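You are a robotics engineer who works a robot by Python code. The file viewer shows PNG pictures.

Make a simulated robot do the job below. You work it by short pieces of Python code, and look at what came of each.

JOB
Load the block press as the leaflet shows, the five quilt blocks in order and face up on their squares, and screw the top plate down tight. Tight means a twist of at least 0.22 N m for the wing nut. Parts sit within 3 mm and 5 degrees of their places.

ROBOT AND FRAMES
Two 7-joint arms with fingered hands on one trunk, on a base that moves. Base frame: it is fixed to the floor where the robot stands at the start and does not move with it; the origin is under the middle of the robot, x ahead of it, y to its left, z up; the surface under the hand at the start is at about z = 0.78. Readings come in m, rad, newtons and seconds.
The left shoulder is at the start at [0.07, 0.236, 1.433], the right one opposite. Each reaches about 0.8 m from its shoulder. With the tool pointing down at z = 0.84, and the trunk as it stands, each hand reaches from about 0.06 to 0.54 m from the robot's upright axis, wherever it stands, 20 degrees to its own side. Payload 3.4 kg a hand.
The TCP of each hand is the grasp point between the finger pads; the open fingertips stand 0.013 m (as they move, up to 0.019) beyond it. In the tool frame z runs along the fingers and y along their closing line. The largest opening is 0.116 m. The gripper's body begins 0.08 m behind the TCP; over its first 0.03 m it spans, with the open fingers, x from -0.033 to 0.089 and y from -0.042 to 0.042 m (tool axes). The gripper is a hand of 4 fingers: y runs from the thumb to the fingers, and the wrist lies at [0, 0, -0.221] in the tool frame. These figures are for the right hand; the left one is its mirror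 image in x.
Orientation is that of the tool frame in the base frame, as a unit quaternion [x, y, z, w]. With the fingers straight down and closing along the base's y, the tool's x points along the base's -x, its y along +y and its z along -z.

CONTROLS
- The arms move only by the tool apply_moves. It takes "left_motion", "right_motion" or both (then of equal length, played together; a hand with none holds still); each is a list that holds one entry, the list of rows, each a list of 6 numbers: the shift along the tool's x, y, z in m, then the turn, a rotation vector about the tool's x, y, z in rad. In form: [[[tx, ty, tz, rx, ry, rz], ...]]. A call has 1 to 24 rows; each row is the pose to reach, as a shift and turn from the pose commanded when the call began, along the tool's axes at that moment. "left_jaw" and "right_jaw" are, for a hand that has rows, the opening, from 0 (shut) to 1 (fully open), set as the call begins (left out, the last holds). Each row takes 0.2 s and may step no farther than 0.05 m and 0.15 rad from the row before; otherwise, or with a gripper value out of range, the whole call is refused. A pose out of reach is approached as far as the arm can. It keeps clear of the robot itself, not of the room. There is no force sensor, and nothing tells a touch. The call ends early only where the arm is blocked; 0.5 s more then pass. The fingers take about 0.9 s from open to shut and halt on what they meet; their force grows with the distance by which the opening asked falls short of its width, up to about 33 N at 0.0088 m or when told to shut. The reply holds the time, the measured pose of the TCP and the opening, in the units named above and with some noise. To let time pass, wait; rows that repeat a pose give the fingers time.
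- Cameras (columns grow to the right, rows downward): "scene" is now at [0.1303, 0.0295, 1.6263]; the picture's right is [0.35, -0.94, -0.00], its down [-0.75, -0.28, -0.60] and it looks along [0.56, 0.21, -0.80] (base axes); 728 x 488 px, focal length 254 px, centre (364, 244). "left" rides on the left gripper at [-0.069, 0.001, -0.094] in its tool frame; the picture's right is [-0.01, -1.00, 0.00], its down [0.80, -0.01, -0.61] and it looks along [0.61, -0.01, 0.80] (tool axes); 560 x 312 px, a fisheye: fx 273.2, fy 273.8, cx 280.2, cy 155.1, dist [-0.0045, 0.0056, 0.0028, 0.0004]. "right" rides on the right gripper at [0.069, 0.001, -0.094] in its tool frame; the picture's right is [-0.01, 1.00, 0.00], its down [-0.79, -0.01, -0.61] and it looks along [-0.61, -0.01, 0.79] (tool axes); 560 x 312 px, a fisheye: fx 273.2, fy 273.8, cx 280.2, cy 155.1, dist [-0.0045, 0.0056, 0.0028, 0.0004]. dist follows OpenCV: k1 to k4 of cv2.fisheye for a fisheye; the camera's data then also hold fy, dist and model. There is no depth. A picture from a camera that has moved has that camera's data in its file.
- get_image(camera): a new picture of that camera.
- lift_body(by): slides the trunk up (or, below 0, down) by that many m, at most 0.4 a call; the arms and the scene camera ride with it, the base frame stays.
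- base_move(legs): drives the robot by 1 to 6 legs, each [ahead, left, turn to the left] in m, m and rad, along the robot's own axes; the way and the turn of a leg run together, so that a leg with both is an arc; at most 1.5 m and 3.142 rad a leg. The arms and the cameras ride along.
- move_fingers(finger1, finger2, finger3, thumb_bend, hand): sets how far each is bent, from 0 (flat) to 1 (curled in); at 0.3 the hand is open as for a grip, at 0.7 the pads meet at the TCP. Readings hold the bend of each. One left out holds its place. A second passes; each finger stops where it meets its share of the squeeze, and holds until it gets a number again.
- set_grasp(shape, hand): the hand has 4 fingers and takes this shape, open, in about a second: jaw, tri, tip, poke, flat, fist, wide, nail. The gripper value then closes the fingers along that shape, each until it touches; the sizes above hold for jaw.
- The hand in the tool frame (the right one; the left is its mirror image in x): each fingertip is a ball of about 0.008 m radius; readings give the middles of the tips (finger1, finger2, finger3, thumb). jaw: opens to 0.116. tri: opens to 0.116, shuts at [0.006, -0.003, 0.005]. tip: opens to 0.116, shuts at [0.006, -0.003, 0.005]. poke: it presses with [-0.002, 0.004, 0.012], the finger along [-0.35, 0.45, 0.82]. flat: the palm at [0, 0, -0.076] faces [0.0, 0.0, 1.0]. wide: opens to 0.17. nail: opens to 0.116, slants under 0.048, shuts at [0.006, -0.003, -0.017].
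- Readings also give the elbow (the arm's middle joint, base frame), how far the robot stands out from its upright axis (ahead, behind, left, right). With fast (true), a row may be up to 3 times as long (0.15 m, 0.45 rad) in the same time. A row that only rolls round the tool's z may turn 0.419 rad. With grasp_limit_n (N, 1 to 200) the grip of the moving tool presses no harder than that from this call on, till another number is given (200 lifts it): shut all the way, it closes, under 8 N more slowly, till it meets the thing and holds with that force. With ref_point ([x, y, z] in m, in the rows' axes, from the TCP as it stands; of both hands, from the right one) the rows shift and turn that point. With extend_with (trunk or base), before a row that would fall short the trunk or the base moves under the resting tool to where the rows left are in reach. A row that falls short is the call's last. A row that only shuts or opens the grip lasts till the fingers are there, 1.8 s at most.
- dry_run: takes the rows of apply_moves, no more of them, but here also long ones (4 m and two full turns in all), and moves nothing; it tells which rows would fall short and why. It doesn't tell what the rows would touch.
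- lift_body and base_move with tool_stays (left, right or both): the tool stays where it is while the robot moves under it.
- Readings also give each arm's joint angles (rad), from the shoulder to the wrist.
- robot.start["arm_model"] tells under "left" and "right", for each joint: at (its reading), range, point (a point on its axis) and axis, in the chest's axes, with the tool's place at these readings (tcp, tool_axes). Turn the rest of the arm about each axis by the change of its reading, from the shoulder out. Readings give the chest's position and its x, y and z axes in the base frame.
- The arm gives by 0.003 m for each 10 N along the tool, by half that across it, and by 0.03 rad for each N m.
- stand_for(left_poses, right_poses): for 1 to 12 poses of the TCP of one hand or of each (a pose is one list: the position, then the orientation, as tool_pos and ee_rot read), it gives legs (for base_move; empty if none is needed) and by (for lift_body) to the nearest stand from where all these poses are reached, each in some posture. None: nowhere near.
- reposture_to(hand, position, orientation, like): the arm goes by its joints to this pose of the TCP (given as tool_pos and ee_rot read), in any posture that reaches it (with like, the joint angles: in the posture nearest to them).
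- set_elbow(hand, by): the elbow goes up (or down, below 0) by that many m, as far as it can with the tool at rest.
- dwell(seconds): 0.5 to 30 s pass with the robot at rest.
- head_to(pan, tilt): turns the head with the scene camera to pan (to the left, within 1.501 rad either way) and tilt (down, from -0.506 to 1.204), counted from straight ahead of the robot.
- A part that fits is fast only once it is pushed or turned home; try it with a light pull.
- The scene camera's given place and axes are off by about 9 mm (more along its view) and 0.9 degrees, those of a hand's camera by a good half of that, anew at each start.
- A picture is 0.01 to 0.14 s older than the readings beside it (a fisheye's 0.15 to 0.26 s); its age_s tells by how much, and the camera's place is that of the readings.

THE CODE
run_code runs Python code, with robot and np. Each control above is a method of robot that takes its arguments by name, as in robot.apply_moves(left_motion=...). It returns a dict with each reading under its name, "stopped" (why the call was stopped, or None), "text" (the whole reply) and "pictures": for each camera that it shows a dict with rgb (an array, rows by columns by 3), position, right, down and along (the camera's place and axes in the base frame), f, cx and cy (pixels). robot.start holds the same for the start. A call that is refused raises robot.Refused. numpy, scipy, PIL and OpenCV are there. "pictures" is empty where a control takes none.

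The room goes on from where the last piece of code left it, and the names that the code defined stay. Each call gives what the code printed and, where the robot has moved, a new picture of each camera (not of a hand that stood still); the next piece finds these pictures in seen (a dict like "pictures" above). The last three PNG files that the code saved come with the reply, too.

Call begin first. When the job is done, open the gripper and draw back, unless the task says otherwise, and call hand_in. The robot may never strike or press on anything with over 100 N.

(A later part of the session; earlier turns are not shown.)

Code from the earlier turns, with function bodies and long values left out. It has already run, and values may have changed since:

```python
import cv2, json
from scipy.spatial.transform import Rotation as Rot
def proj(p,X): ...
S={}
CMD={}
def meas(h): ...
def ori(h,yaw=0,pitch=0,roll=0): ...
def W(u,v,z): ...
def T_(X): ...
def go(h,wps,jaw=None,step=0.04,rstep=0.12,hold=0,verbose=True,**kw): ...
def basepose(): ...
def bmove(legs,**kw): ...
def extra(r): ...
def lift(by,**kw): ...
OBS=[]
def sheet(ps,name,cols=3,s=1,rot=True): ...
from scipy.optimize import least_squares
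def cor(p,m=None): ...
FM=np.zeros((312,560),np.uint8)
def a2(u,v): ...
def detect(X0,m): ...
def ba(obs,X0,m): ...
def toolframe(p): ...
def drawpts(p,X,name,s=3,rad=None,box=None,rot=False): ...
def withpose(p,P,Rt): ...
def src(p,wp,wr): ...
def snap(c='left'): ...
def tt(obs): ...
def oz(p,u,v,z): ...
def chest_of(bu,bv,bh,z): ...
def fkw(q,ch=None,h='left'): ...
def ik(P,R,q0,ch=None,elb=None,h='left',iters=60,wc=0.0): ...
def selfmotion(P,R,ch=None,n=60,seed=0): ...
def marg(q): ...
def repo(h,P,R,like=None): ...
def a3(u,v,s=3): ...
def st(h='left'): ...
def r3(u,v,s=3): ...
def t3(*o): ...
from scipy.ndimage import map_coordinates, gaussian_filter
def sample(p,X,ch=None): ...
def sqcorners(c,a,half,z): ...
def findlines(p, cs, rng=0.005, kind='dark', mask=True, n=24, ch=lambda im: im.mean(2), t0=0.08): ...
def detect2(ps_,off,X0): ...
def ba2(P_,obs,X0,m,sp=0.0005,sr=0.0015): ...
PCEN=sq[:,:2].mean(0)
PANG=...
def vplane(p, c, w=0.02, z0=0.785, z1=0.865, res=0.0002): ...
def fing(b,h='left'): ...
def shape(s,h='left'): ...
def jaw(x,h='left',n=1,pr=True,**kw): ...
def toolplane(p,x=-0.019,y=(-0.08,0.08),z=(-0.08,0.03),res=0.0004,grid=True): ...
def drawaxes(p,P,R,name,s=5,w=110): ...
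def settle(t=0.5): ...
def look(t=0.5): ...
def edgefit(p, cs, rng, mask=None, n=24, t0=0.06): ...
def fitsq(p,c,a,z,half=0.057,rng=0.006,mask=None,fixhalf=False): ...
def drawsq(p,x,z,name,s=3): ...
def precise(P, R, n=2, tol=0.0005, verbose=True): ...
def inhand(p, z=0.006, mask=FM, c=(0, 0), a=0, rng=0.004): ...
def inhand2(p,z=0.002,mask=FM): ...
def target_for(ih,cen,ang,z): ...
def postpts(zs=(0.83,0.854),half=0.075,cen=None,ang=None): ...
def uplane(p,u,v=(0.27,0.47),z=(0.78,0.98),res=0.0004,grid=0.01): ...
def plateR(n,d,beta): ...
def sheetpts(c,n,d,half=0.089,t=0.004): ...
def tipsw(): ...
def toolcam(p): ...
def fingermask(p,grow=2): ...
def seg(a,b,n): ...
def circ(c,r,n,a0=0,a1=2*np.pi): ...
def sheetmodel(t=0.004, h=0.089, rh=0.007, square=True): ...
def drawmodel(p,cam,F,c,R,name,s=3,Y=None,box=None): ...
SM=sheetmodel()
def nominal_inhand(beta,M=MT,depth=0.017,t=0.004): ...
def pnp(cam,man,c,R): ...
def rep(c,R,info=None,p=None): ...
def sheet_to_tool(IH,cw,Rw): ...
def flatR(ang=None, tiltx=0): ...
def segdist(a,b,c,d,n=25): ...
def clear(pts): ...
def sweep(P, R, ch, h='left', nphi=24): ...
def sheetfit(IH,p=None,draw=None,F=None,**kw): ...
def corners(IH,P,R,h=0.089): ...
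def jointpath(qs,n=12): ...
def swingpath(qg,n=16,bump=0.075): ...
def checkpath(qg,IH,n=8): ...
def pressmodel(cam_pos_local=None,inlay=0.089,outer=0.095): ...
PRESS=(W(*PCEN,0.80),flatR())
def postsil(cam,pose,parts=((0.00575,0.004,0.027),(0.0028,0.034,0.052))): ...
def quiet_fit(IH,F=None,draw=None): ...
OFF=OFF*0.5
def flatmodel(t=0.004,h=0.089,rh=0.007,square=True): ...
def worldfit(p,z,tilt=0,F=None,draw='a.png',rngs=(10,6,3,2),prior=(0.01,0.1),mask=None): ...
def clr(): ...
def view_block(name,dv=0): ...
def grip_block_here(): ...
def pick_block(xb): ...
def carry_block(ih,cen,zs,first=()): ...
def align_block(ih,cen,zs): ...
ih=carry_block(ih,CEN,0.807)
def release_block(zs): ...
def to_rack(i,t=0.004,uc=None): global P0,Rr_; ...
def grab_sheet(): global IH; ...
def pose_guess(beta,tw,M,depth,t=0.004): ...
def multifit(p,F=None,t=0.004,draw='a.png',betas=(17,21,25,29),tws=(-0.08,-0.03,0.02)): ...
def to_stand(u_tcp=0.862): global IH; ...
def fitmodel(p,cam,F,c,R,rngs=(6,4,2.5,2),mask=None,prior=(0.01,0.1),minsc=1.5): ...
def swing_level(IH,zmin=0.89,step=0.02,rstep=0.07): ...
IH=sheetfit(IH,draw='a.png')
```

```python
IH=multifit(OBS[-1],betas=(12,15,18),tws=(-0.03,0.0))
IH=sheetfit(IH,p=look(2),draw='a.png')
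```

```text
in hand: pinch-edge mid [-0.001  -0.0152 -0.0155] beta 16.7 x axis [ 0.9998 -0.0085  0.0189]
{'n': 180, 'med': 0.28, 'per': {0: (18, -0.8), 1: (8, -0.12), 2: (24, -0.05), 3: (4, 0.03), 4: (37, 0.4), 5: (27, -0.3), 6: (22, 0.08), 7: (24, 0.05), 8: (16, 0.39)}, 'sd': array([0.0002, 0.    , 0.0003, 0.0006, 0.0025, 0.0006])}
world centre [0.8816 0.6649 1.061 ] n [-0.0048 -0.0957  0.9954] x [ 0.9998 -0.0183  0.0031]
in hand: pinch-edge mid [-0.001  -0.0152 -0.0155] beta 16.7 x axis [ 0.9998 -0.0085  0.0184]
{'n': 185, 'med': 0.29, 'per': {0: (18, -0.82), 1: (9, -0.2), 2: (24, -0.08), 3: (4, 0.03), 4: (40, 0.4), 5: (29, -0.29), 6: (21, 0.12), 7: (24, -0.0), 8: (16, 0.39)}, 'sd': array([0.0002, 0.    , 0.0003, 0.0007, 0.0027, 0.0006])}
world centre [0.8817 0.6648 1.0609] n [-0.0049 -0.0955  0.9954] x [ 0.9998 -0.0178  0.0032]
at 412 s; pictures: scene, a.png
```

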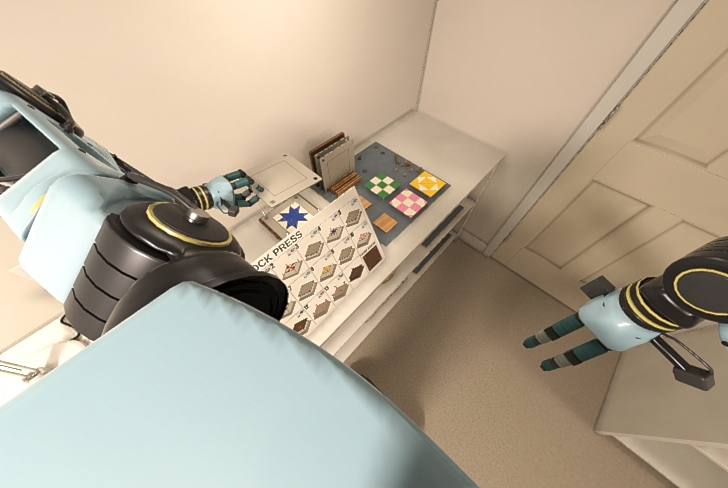

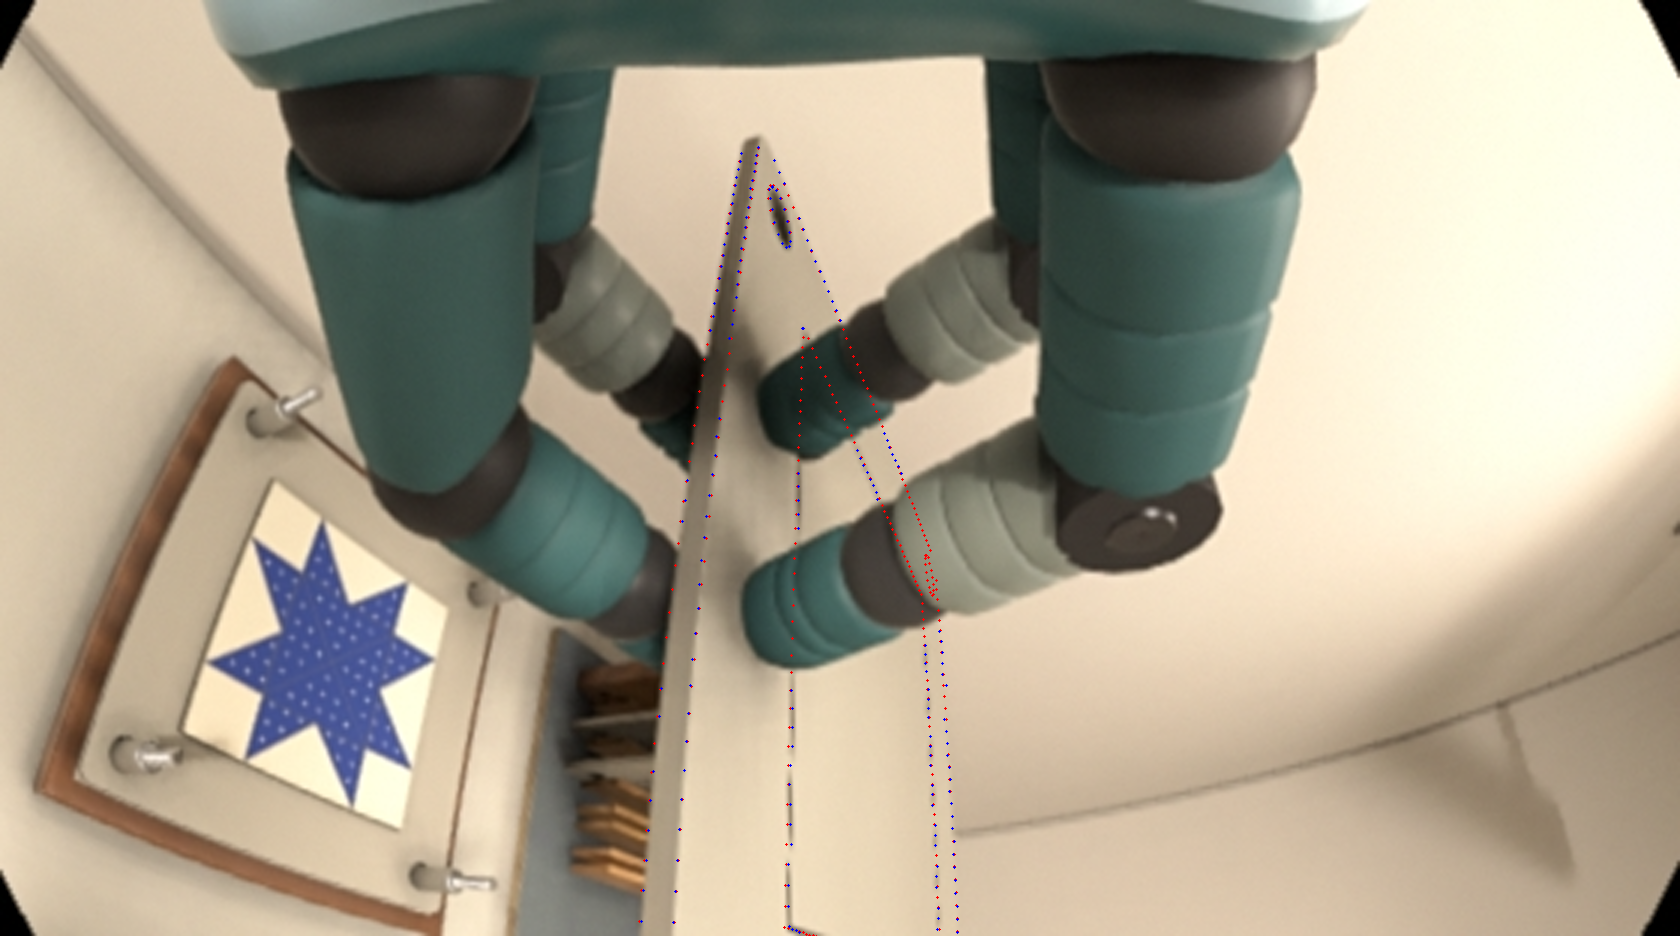

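```python
def over_posts(z=0.892):
    global IH
    zc=S['chest position'][2]
    Pg,Rg=sheet_to_tool(IH,W(*PCEN,zc-0.34),flatR())
    go('left',[(Pg,Rg)],step=0.012,rstep=0.04,hold=1); st()
    dz=z-(zc-0.34); lift(dz/2); lift(dz/2); st()
    IH=sheetfit(IH,draw='a.png'); print('leaflet',clr())
def thread(zs,tilt=0.0,bias=(0,0)):
    global IH,OFF
    for z in zs:
        Pg,Rg=sheet_to_tool(IH,W(*(PCEN+bias),z),flatR(PANG,tilt))
        go('left',[(Pg+OFF,Rg)],step=0.004,hold=1,verbose=False)
        ih,cw,n,x=quiet_fit(IH,draw='a.png')
        if (ih[1]*IH[1].inv()).magnitude()>0.02: print('contact?'); return False
        OFF-=0.35*W(cw[0]-PCEN[0]-bias[0],cw[1]-PCEN[1]-bias[1],cw[2]-z)
    print('leaflet',clr(),tipsw()); return True
over_posts()
OFF=np.zeros(3)
thread((0.872,0.862,0.850,0.840))
```

```text
left at uvz [0.9346 0.7133 1.0691] err mm [ 0.6  0.5 -0.6] rot err [-0.003  0.001  0.004] gap 0.0006 t 413.6
q [0.604, 1.628, -2.026, 1.129, 1.356, 1.187, 0.517] elbow [0.7594 0.9682 1.3857] chest z 1.4015
chest [0.2531 1.033  1.3184]
chest [0.253  1.0335 1.2372]
q [0.679, 1.613, -2.107, 1.114, 1.365, 1.189, 0.515] elbow [0.7605 0.9634 1.2202] chest z 1.2372
in hand: pinch-edge mid [-0.0009 -0.0149 -0.0155] beta 15.7 x axis [ 0.9997 -0.0112  0.02  ]
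{'n': 166, 'med': 0.29, 'per': {0: (18, -0.8), 1: (9, -0.32), 2: (19, -0.3), 3: (5, 0.11), 4: (32, 0.4), 5: (24, -0.29), 6: (20, 0.18), 7: (23, -0.09), 8: (16, 0.3)}, 'sd': array([0.0002, 0.    , 0.0003, 0.0006, 0.0027, 0.0006])}
world centre [0.9324 0.6454 0.8921] n [ 0.0031 -0.0153  0.9999] x [ 1.     -0.0017 -0.0031]
leaflet 0.146
z 0.8711 off mm [-0.3  0.6] yaw mrad -2.0 n [ 0.0034 -0.0055] | moved in hand mm [-0.1 -0.2 -0. ] mrad [ 3. -2. -0.] 0.29
z 0.8617 off mm [0.5 1.7] yaw mrad -5.9 n [ 0.004  -0.0069] | moved in hand mm [-0.4 -0.3 -0.3] mrad [ 4. -6. -2.] 0.21
z 0.85 off mm [0.2 1.7] yaw mrad -7.3 n [ 0.0064 -0.0089] | moved in hand mm [-0.6 -0.4 -0.6] mrad [ 7. -9. -2.] 0.21
z 0.8392 off mm [-0.9  1.3] yaw mrad -6.3 n [ 0.0055 -0.0095] | moved in hand mm [-0.5 -0.4 -0.5] mrad [ 8. -8. -3.] 0.28
leaflet 0.103 [[0.915  0.7145 0.8462]
 [0.9528 0.716  0.8459]
 [0.9544 0.7121 0.8307]
 [0.9157 0.7107 0.8313]]
at 424 s; pictures: scene, right, left, a.png
```

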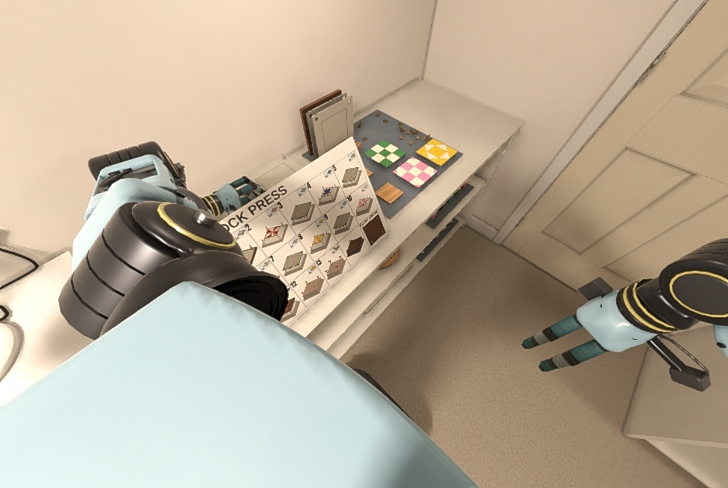

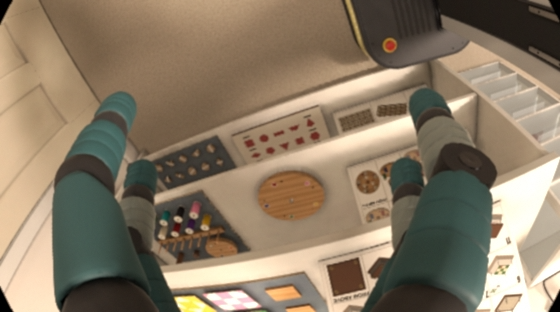

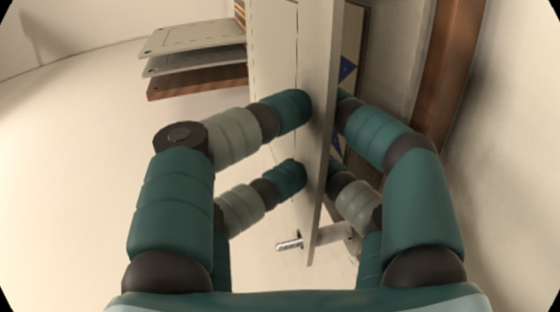

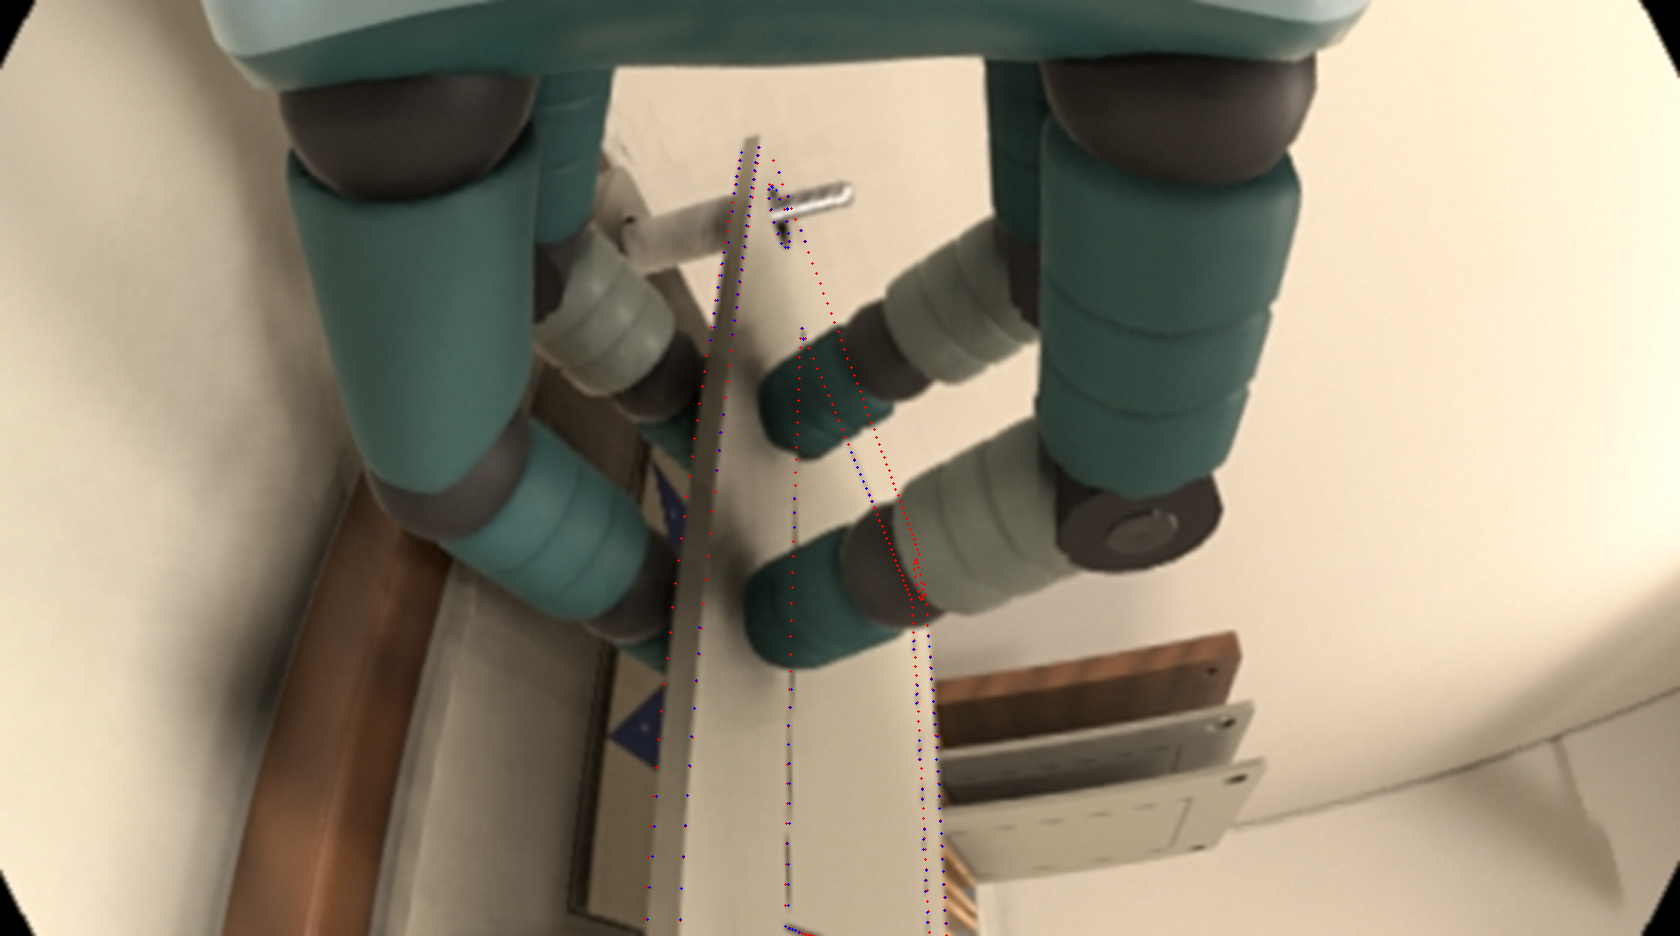

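```python
IH=ih if False else IH
thread((0.835,0.831),tilt=0.01,bias=(0.0,0.001))
fing([None,None,0.62,0.635]); pa=look()
fing([0.72,0.72,None,None]); pa2=look()
go('left',[(CMD['left'][0]+W(0,0.045,0.0),None)],step=0.005,hold=1); pb=look()
go('left',[(CMD['left'][0]+W(0,0.01,0.09),None)],step=0.02,hold=1); pc=look()
sheet([pa,pa2,pb,pc],'a.png',2,1.5)
```

```text
z 0.8358 off mm [-0.5  0.5] yaw mrad -6.9 n [0.0034 0.0011] | moved in hand mm [-0.5  0.8 -1.1] mrad [-10.  -8.  -4.] 0.33
z 0.8335 off mm [11.5 -2.6] yaw mrad -74.4 n [0.0437 0.0174] | moved in hand mm [10.4  3.5  3. ] mrad [-29. -84. -25.] 0.22
contact?
bend [0.77, 0.78, 0.6, 0.56] gap 0.0087 [[-0.0189, -0.0046, -0.0028], [0.0192, -0.0041, -0.005], [0.0193, -0.0207, 0.0058], [-0.0188, -0.028, 0.0053]]
bend [0.73, 0.72, 0.59, 0.58] gap 0.0114 [[-0.0189, 0.0025, 0.0041], [0.0184, 0.004, 0.0017], [0.019, -0.0223, 0.0064], [-0.0189, -0.0256, 0.0041]]
left at uvz [0.9347 0.7579 0.8398] err mm [ 0.4  0.7 -0.5] rot err [-0.001 -0.005 -0.003] gap 0.0174 t 433.8
left at uvz [0.9355 0.7679 0.9297] err mm [ 1.3  0.7 -0.6] rot err [-0.001 -0.006  0.   ] gap 0.0178 t 435.9
at 436 s; pictures: scene, left, a.png
```

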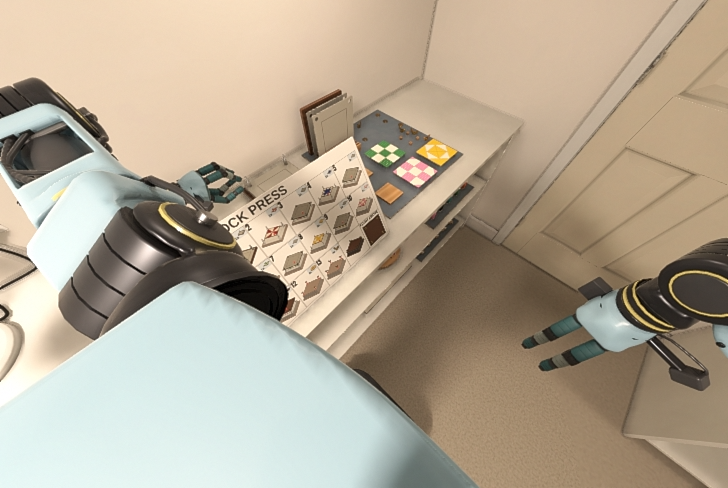

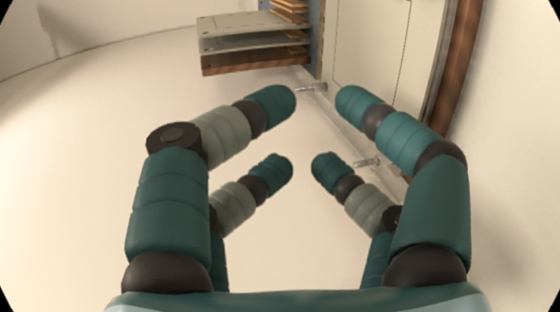

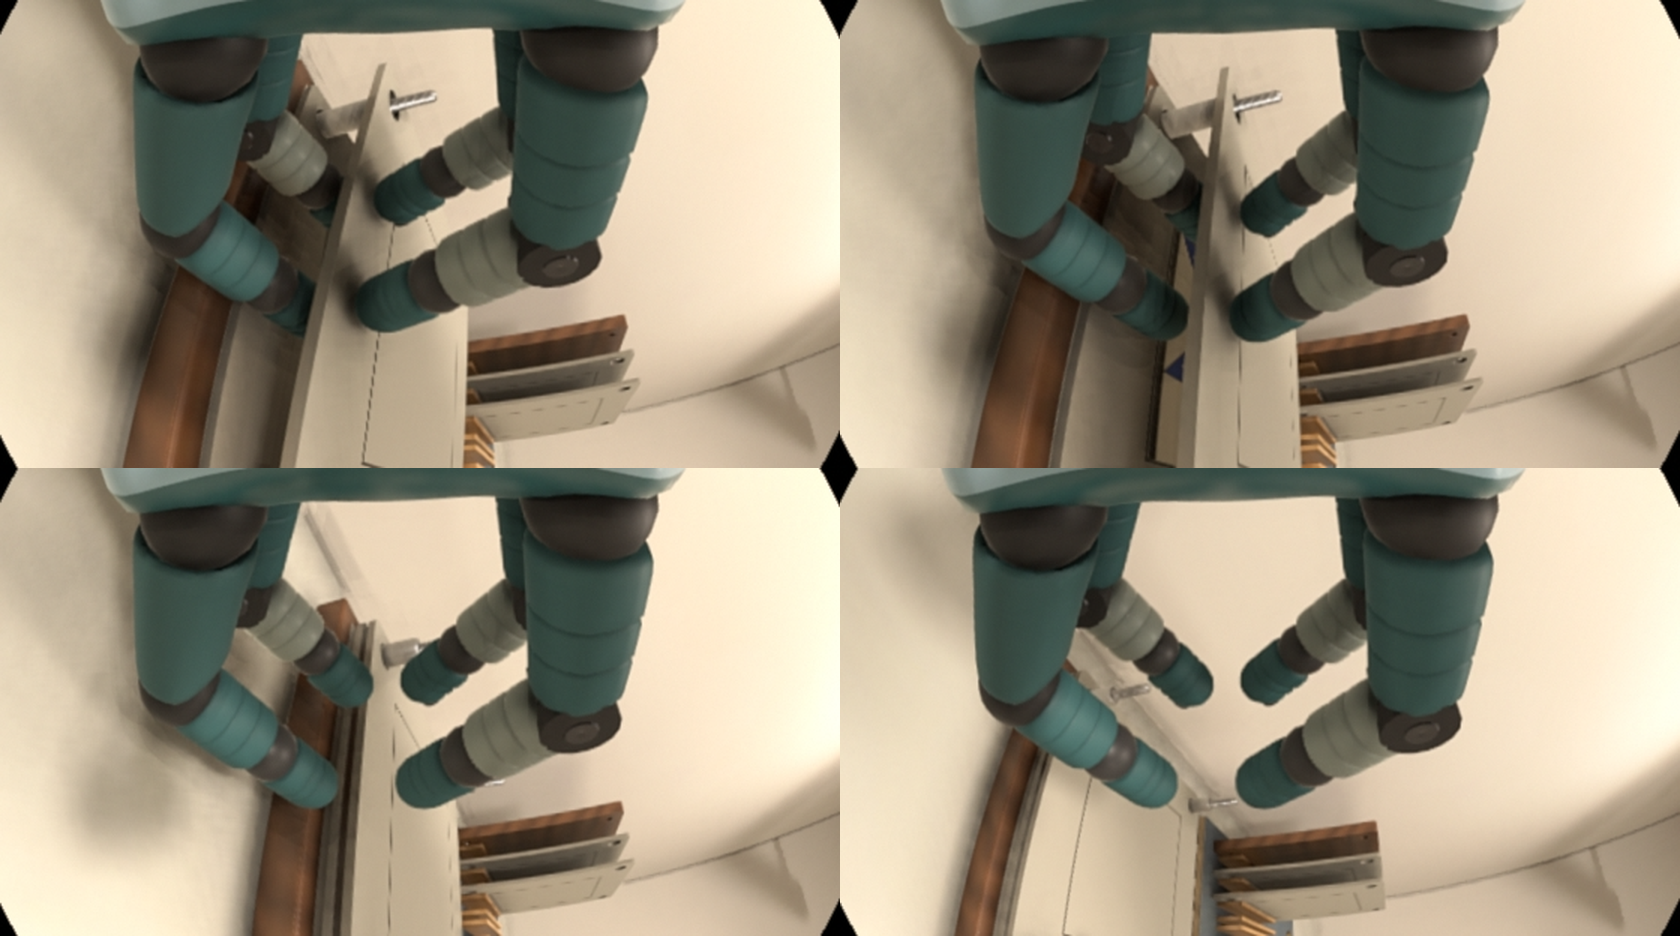

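```python
def view_press(z,tilt=0):
    shape('jaw')
    go('left',[(W(0.92,0.74,0.95),None)],verbose=False); lift(0.06)
    go('left',[(W(0.885,0.70,0.94),ori('left',0,0,-0.55))],hold=1); st()
    p=look(); c,R=worldfit(p,z,tilt); pressfit(p,z); return c,R
def pressfit(p,zs):
    parts=((0.00575,zs-0.8+0.004,0.027),(0.0028,0.034,0.052)) if zs<0.818 else ((0.0028,max(0.034,zs-0.8+0.003),0.052),)
    F=postsil(cor(p),PRESS,parts=parts)+pressmodel(inlay=0.0995,outer=0.0995)[:4]
    c,R,info=fitmodel(p,cor(p),F,*PRESS,rngs=(4,3,2),mask=FM,prior=(0.002,0.005)); print('press seen off mm',np.round(T_(c-PRESS[0])*1e3,1),'mrad',np.round(T_((R*PRESS[1].inv()).as_rotvec())*1e3,1),info['med']); return c,R
c,R=view_press(0.814)
```

```text
jaw bend [0.33, 0.32, 0.32, 0.31] gap 0.1121 [[-0.0195, 0.0624, 0.0056], [0.0188, 0.0628, 0.0049], [0.0192, -0.0634, 0.0053], [-0.0191, -0.0641, 0.005]]
chest [0.2523 1.0341 1.293 ]
left at uvz [0.8831 0.703  0.9421] err mm [-1.9  3.   2.1] rot err [ 0.001  0.    -0.   ] gap 0.1151 t 441.7
q [-0.089, 1.981, -1.096, 1.56, 0.548, 0.386, 1.253] elbow [0.748  0.939  1.3722] chest z 1.293
top z 0.815 off mm [-0.9  0.9] yaw mrad -4.9 n [0.0025 0.0009] med 0.22 corner z [0.8148 0.8149 0.8153 0.8151]
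press seen off mm [-0.8  1.3  4.8] mrad [ 3.5  2.  -6.3] 0.3
at 442 s; pictures: scene, right, left, a.png
```

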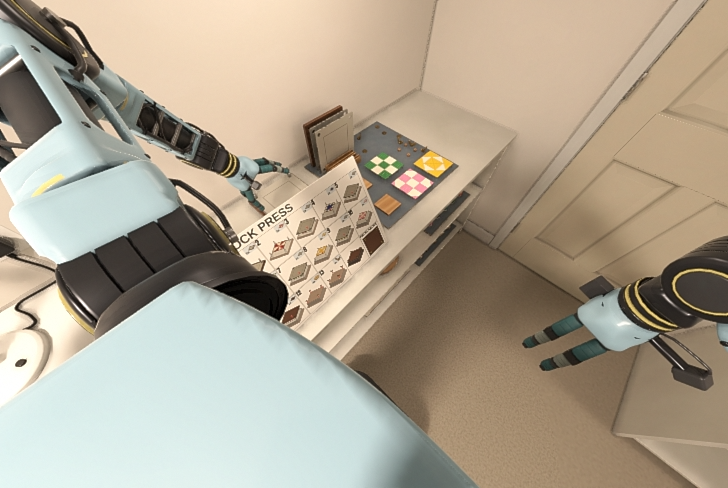

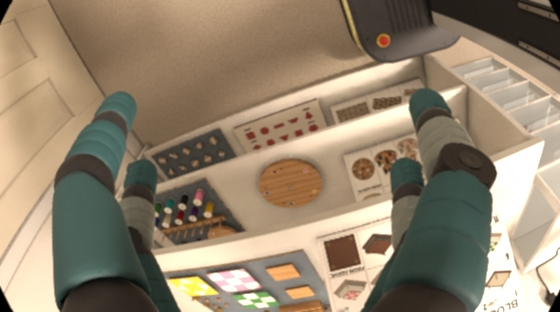

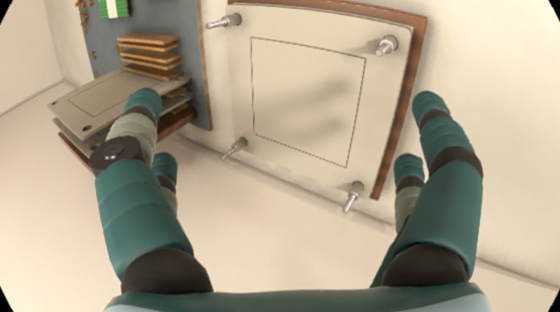

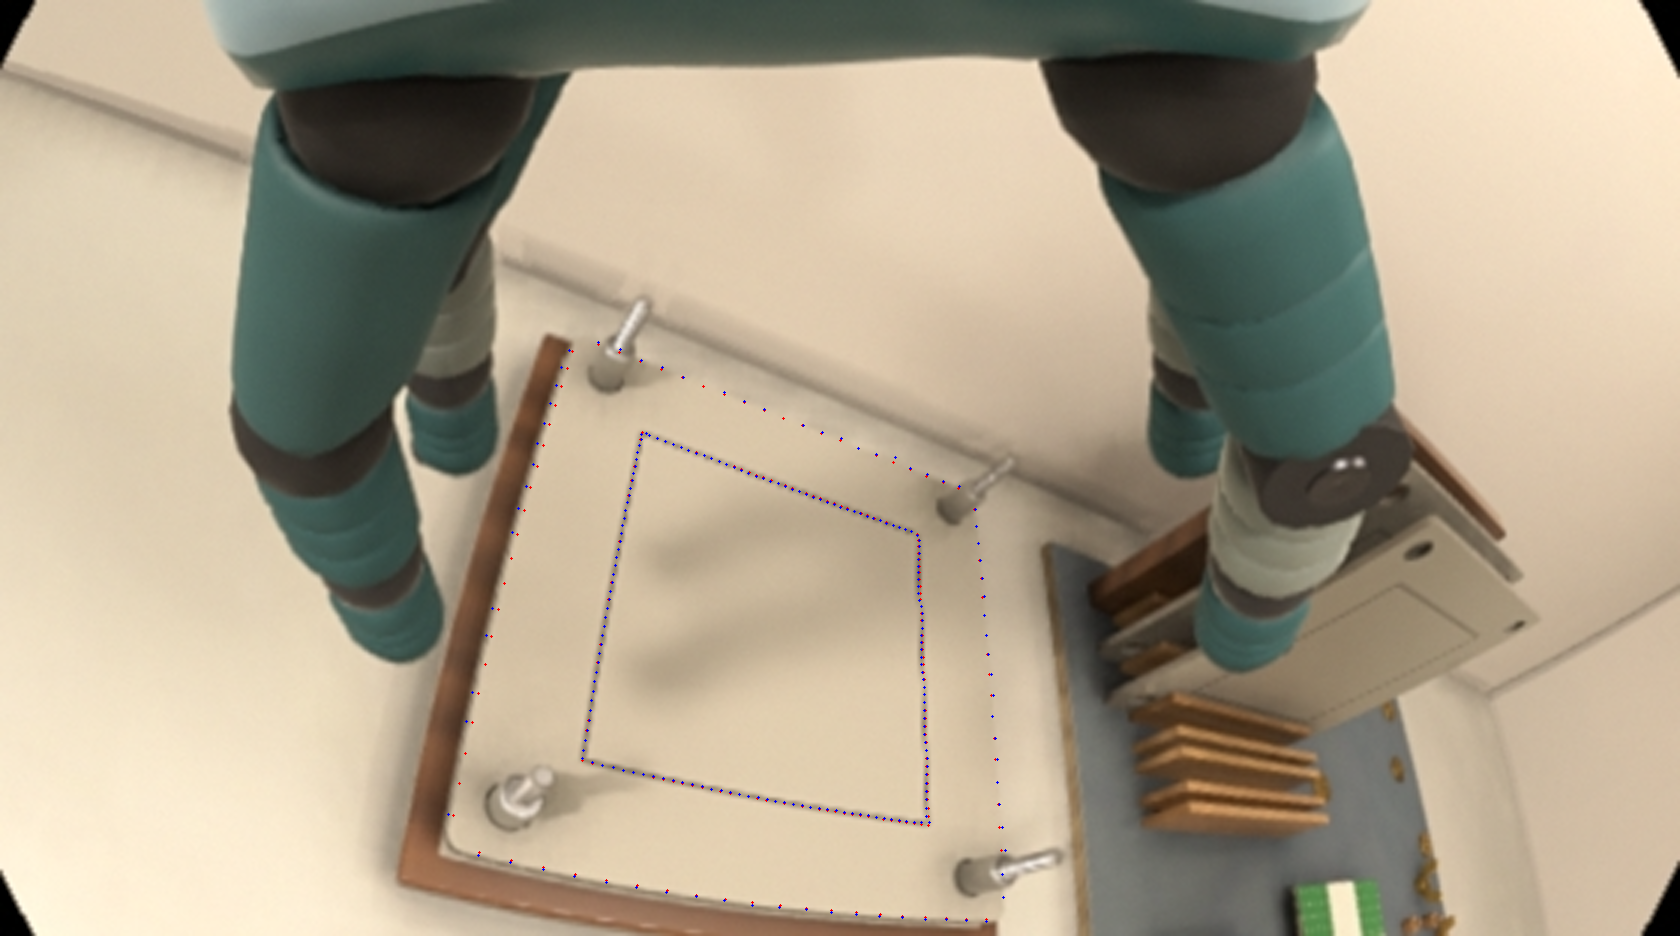

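```python
def to_mat(bv_goal=0.55):
    lift(1.39-S['chest position'][2])
    go('left',[(W(0.85,0.74,1.045),ori('left',0,0.1,-0.25)),(W(0.83,0.77,1.045),ori('left',0,0.1,-0.1))],hold=1); st()
    bu,bv,bh=basepose(); bmove([[bv-bv_goal,0.250-bu,-1.582-bh]]); print(T_(S['left_tool_pos']))
    bu,bv,bh=basepose()
    P=W(0.74,bv-0.26,1.04); R=ori('left',0,0)
    q,e,pts=ik(P,R,[0.6,1.7,-1.3,2.0,1.3,-0.9,0.1])
    pp=np.array([T_(x[0]) for x in jointpath([S['left_joint angles'],q],8)]); print(pp.min(0),pp.max(0))
    assert pp[:,2].min()>1.02 and pp[:,0].max()<0.95
    repo('left',P,R,q)
to_mat()
shape('wide'); jaw(0.75,n=6)
xb=view_block('green')
```

```text
chest [0.2523 1.0329 1.3912]
left at uvz [0.8302 0.7692 1.0437] err mm [ 0.2 -0.8 -1.3] rot err [-0.    -0.001  0.002] gap 0.1151 t 445.7
q [-0.585, 2.417, -0.881, 1.901, 0.499, 0.236, 1.604] elbow [0.683  0.8393 1.5421] chest z 1.3912
base u,v,h [ 0.2471  0.5448 -1.58  ] t 449.2
[0.8267 0.2808 1.0447]
[0.74   0.2669 1.04  ] [0.8741 0.2882 1.0697]
left at [0.7393 0.2846 1.0392] q [0.585, 1.988, -1.302, 2.086, 1.573, -0.826, 0.166] elbow [0.7444 0.5103 1.4695] t 451.6
wide bend [0.0, 0.0, 0.0, 0.0] gap 0.17 [[-0.0194, 0.0935, -0.0115], [0.0188, 0.0925, -0.0135], [0.0193, -0.0932, -0.0122], [-0.0183, -0.0935, -0.0126]]
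jaw 0.75 bend [0.24, 0.25, 0.25, 0.31] gap 0.1285 [[-0.0187, 0.072, 0.0004], [0.0189, 0.0709, 0.0006], [0.0188, -0.0715, 0.0017], [-0.0191, -0.0713, 0.001]] t 454.6
left at uvz [0.7774 0.2628 0.8641] err mm [ 0.6 -1.  -0.9] rot err [ 0.002  0.    -0.001] gap 0.1286 t 457.1
q [0.442, 1.436, -1.403, 1.445, 1.538, -0.609, 0.024] elbow [0.7499 0.4369 1.3335] chest z 1.3938
leaflet 0.254
(array([ 0.7969,  0.2633, -0.0142,  0.057 ]), [24, 24, 24, 24], 0.12) 0.1286
at 458 s; pictures: scene, right, left, a.png
```

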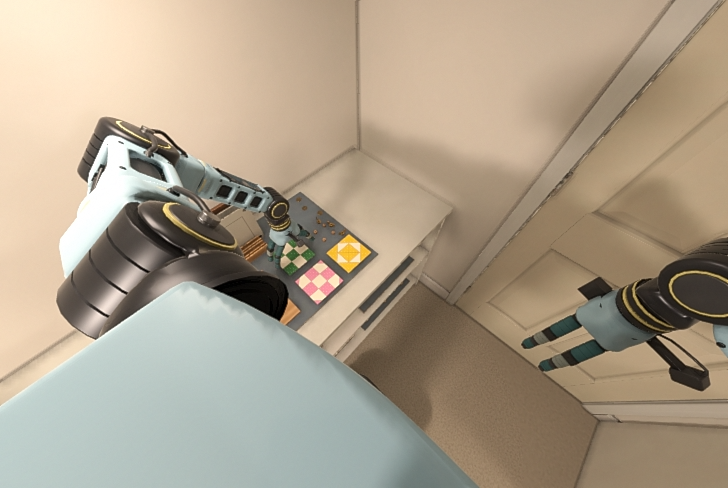

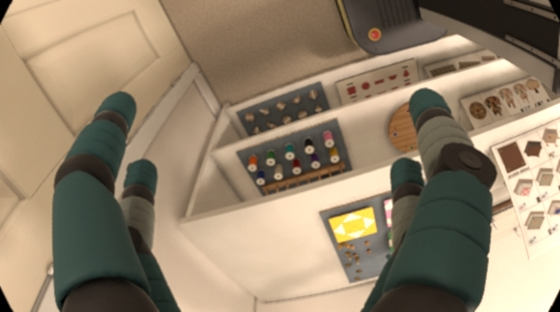

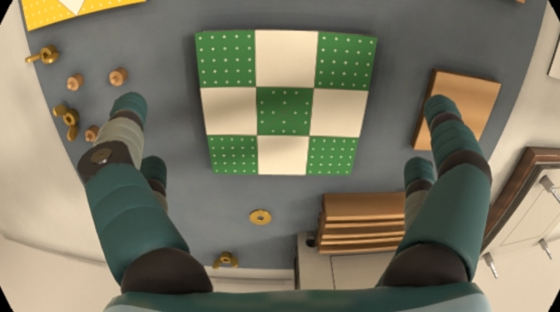

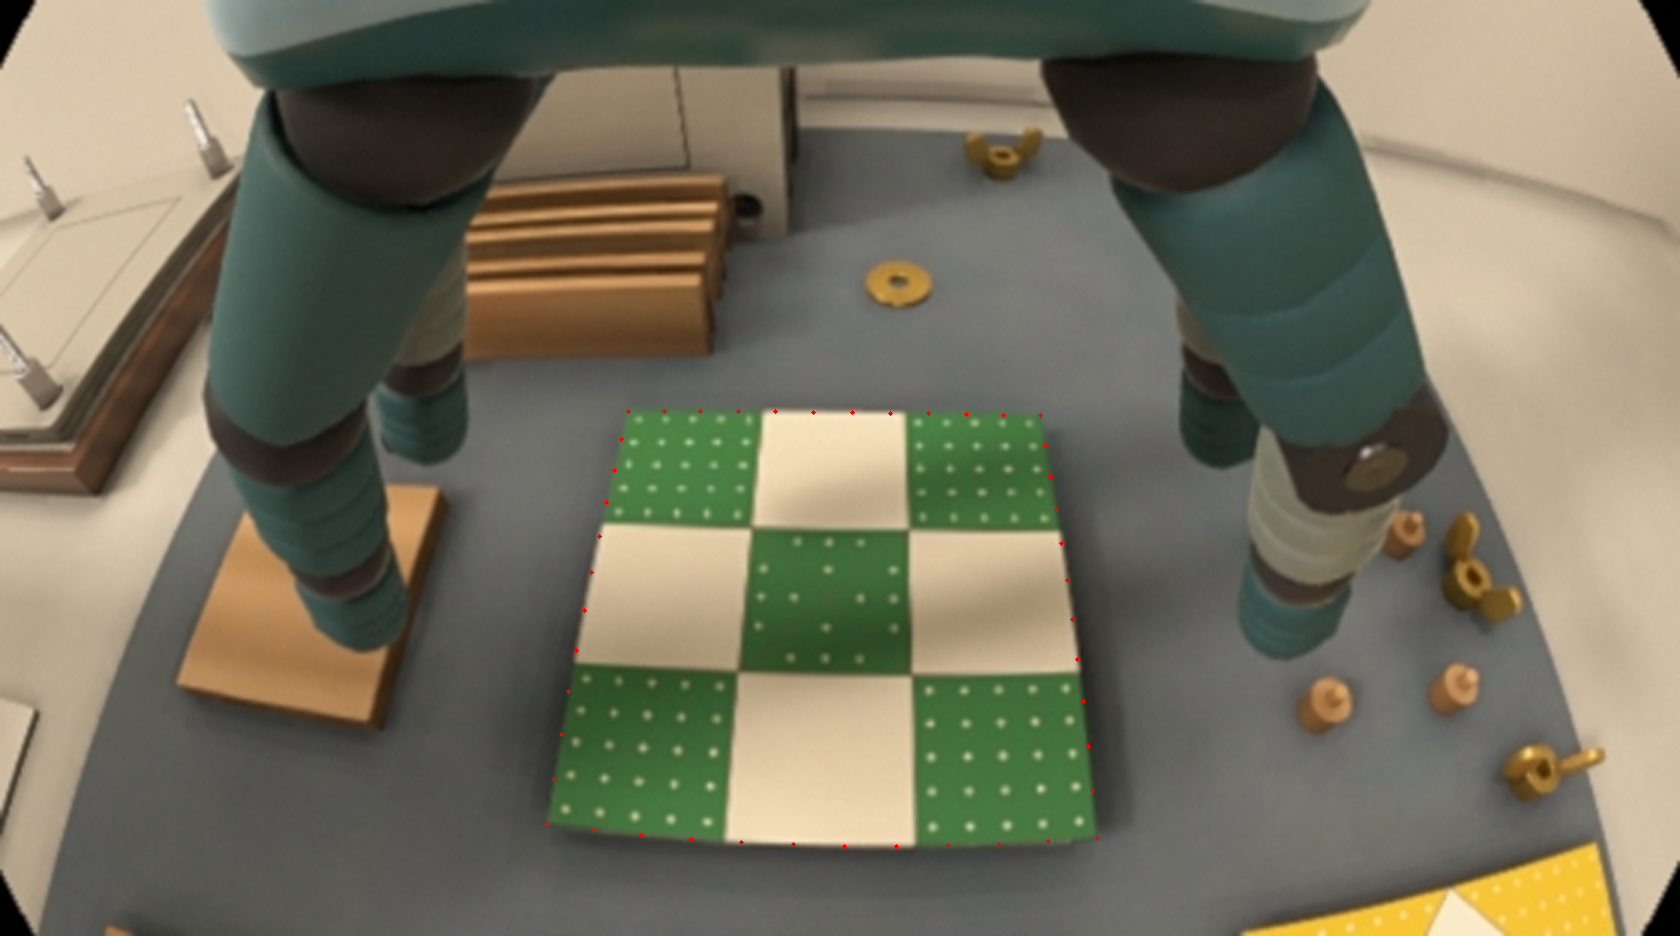

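```python
lift(1.305-S['chest position'][2],tool_stays='left'); st()
ih=pick_block(xb)
```

```text
chest [0.2505 0.543  1.3028]
q [0.524, 1.703, -1.361, 1.731, 1.562, -0.731, 0.061] elbow [0.7602 0.472  1.3158] chest z 1.3028
left at uvz [0.7957 0.2626 0.8028] err mm [-1.2 -0.6  1.3] rot err [-0.002 -0.002  0.001] gap 0.1286 t 461.4
before 0.8026 [ 0.0004  0.0006 -0.001   0.002 ] 0.07
before 0.7999 [ 0.0003  0.0007 -0.0013  0.0001] 0.08
jaw 0.6 bend [0.31, 0.31, 0.32, 0.33] gap 0.1086 [[-0.0194, 0.0644, 0.0041], [0.0192, 0.0644, 0.0031], [0.0196, -0.0637, 0.0043], [-0.0182, -0.0633, 0.0046]] t 464.4
shut 0.1086 0.8011 (array([0.0004, 0.0001, 0.0029, 0.0009]), 0.1)
left at uvz [0.7962 0.2625 0.811 ] err mm [-0.7 -0.8 -0.7] rot err [-0.002 -0.002  0.001] gap 0.1086 t 466.0
466.5 0.1086 0.8111 [ 0.0003 -0.     -0.0005  0.0012] 0.11
468.0 0.1086 0.8111 [0.0003 0.     0.0003 0.0012] 0.13
at 468 s; pictures: scene, right, left
```

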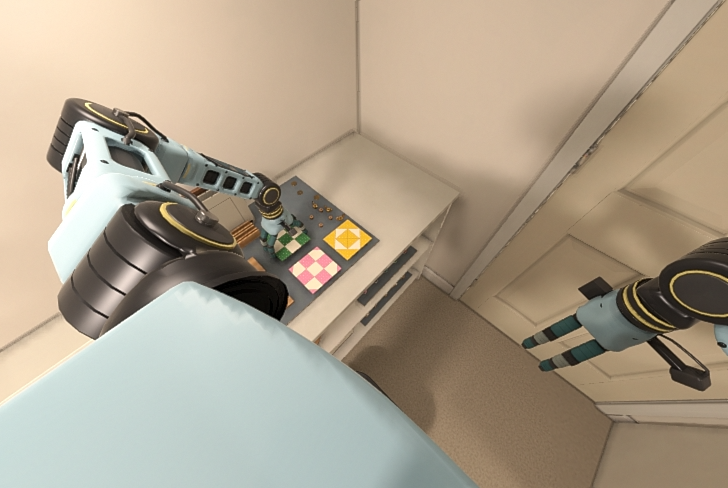

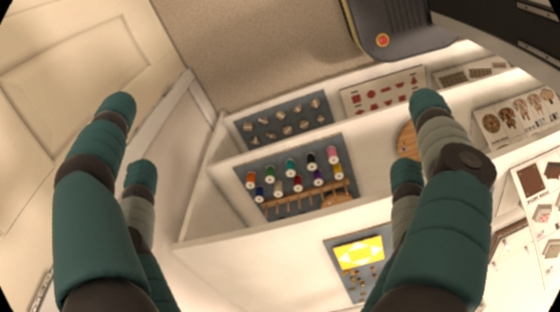

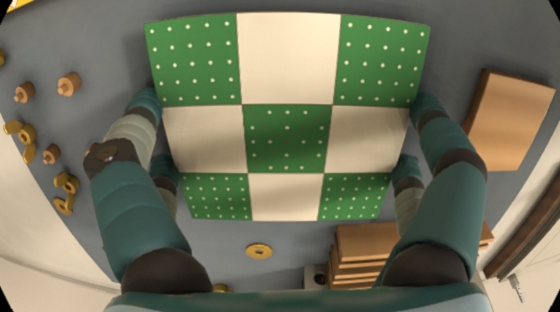

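```python
def carry_block(ih,cen,zs,first=()):
    P=T_(CMD['left'][0])
    go('left',[(W(P[0],P[1],0.845),None,0.012)]+list(first)+[(W(0.815,0.42,0.885),ori('left',0)),(W(0.83,0.54,0.89),None),(W(0.90,0.62,0.89),None),target_for(ih,cen,PANG,0.885)],step=0.025,hold=1); st()
    p=look(); ih,e=inhand2(p,0); print(ih,e,S['left_finger_gap'])
    P,R=target_for(ih,cen,PANG,zs+0.0135)
    go('left',[(P+[0,0,0.012],R,0.015),(P+[0,0,0.002],R,0.005)],hold=1); st(); print('leaflet',clr())
    return ih
CEN=PCEN+[0.0,0.0002]
ih=carry_block(ih,CEN,0.814)
align_block(ih,CEN,0.814)
```

```text
left at uvz [0.9308 0.6446 0.885 ] err mm [-1.4  1.5  0. ] rot err [ 0.002  0.    -0.004] gap 0.1086 t 473.1
q [1.389, 2.304, -2.424, 1.155, 2.255, -0.78, -1.494] elbow [0.7027 0.6399 1.3102] chest z 1.3011
[ 0.0006 -0.0002 -0.0001  0.0015] 0.17 0.1086
left at uvz [0.9315 0.6442 0.8278] err mm [-0.4  0.8 -1.7] rot err [ 0.004  0.    -0.004] gap 0.1087 t 475.3
q [1.756, 2.311, -2.58, 0.939, 2.066, -0.813, -1.499] elbow [0.7008 0.6356 1.2491] chest z 1.3047
leaflet 0.155
block off mm [-1.4 -0.2  0.6] yaw -0.0032 [ 0.0004 -0.0004 -0.0016  0.0014] 0.3
block off mm [-0.3  0.4  1.9] yaw -0.0019 [ 0.0006 -0.0003  0.0005  0.0016] 0.18
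block off mm [ 0.3  0.9 -0.1] yaw -0.0025 [ 0.0006 -0.0004 -0.      0.0016] 0.21
at 479 s; pictures: scene, left, a.png
```

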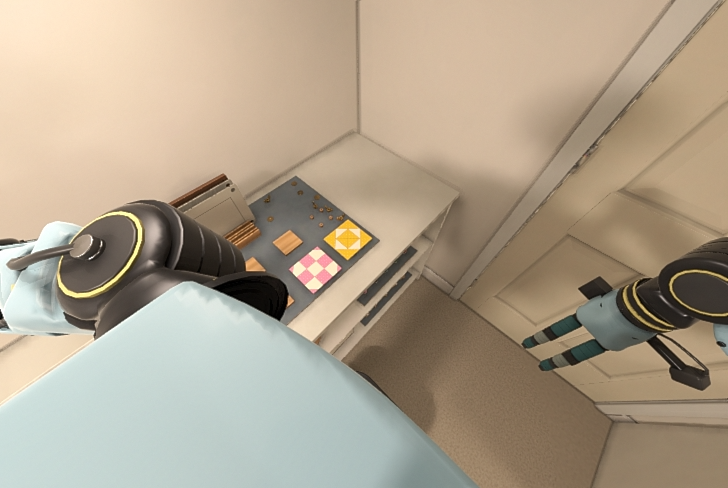

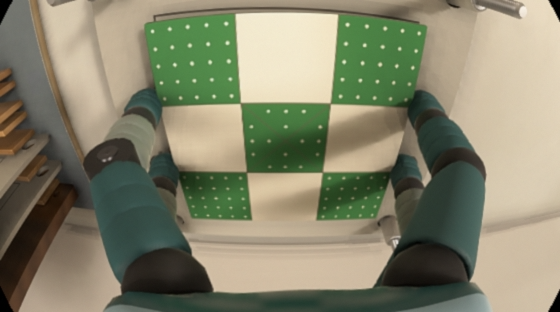

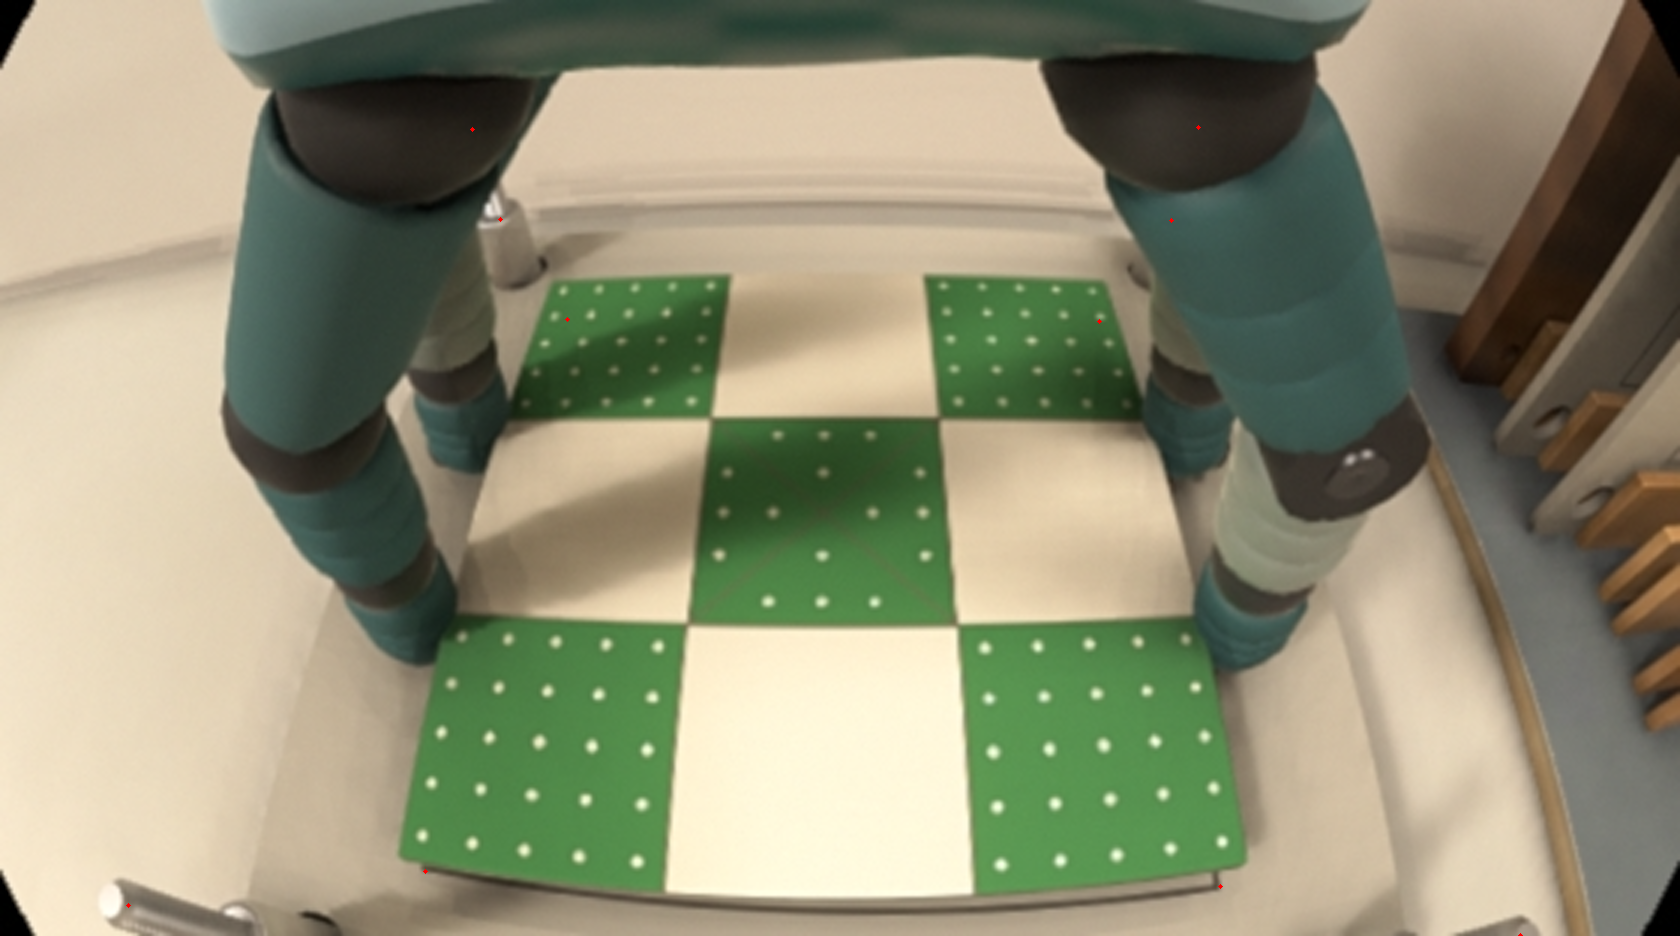

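```python
xG=release_block(0.814)
import shutil; shutil.copy('a.png','b.png')
```

```text
jaw 0.72 bend [0.27, 0.26, 0.27, 0.31] gap 0.1241 [[-0.0191, 0.0696, 0.0029], [0.0189, 0.0697, 0.0028], [0.0187, -0.069, 0.0035], [-0.0189, -0.0691, 0.0026]] t 481.3
left at uvz [0.894  0.6428 0.8936] err mm [-1.  -0.2 -0.4] rot err [ 0.    -0.002  0.003] gap 0.1355 t 483.5
(array([0.9322, 0.6425, 0.0037, 0.0573]), [24, 24, 24, 24], 0.22) off mm [-0.3441 -0.4164] yaw 0.008839296038381699
press seen off mm [-0.   0.3  0.2] 0.29
at 484 s; pictures: scene, left, a.png, b.png
```

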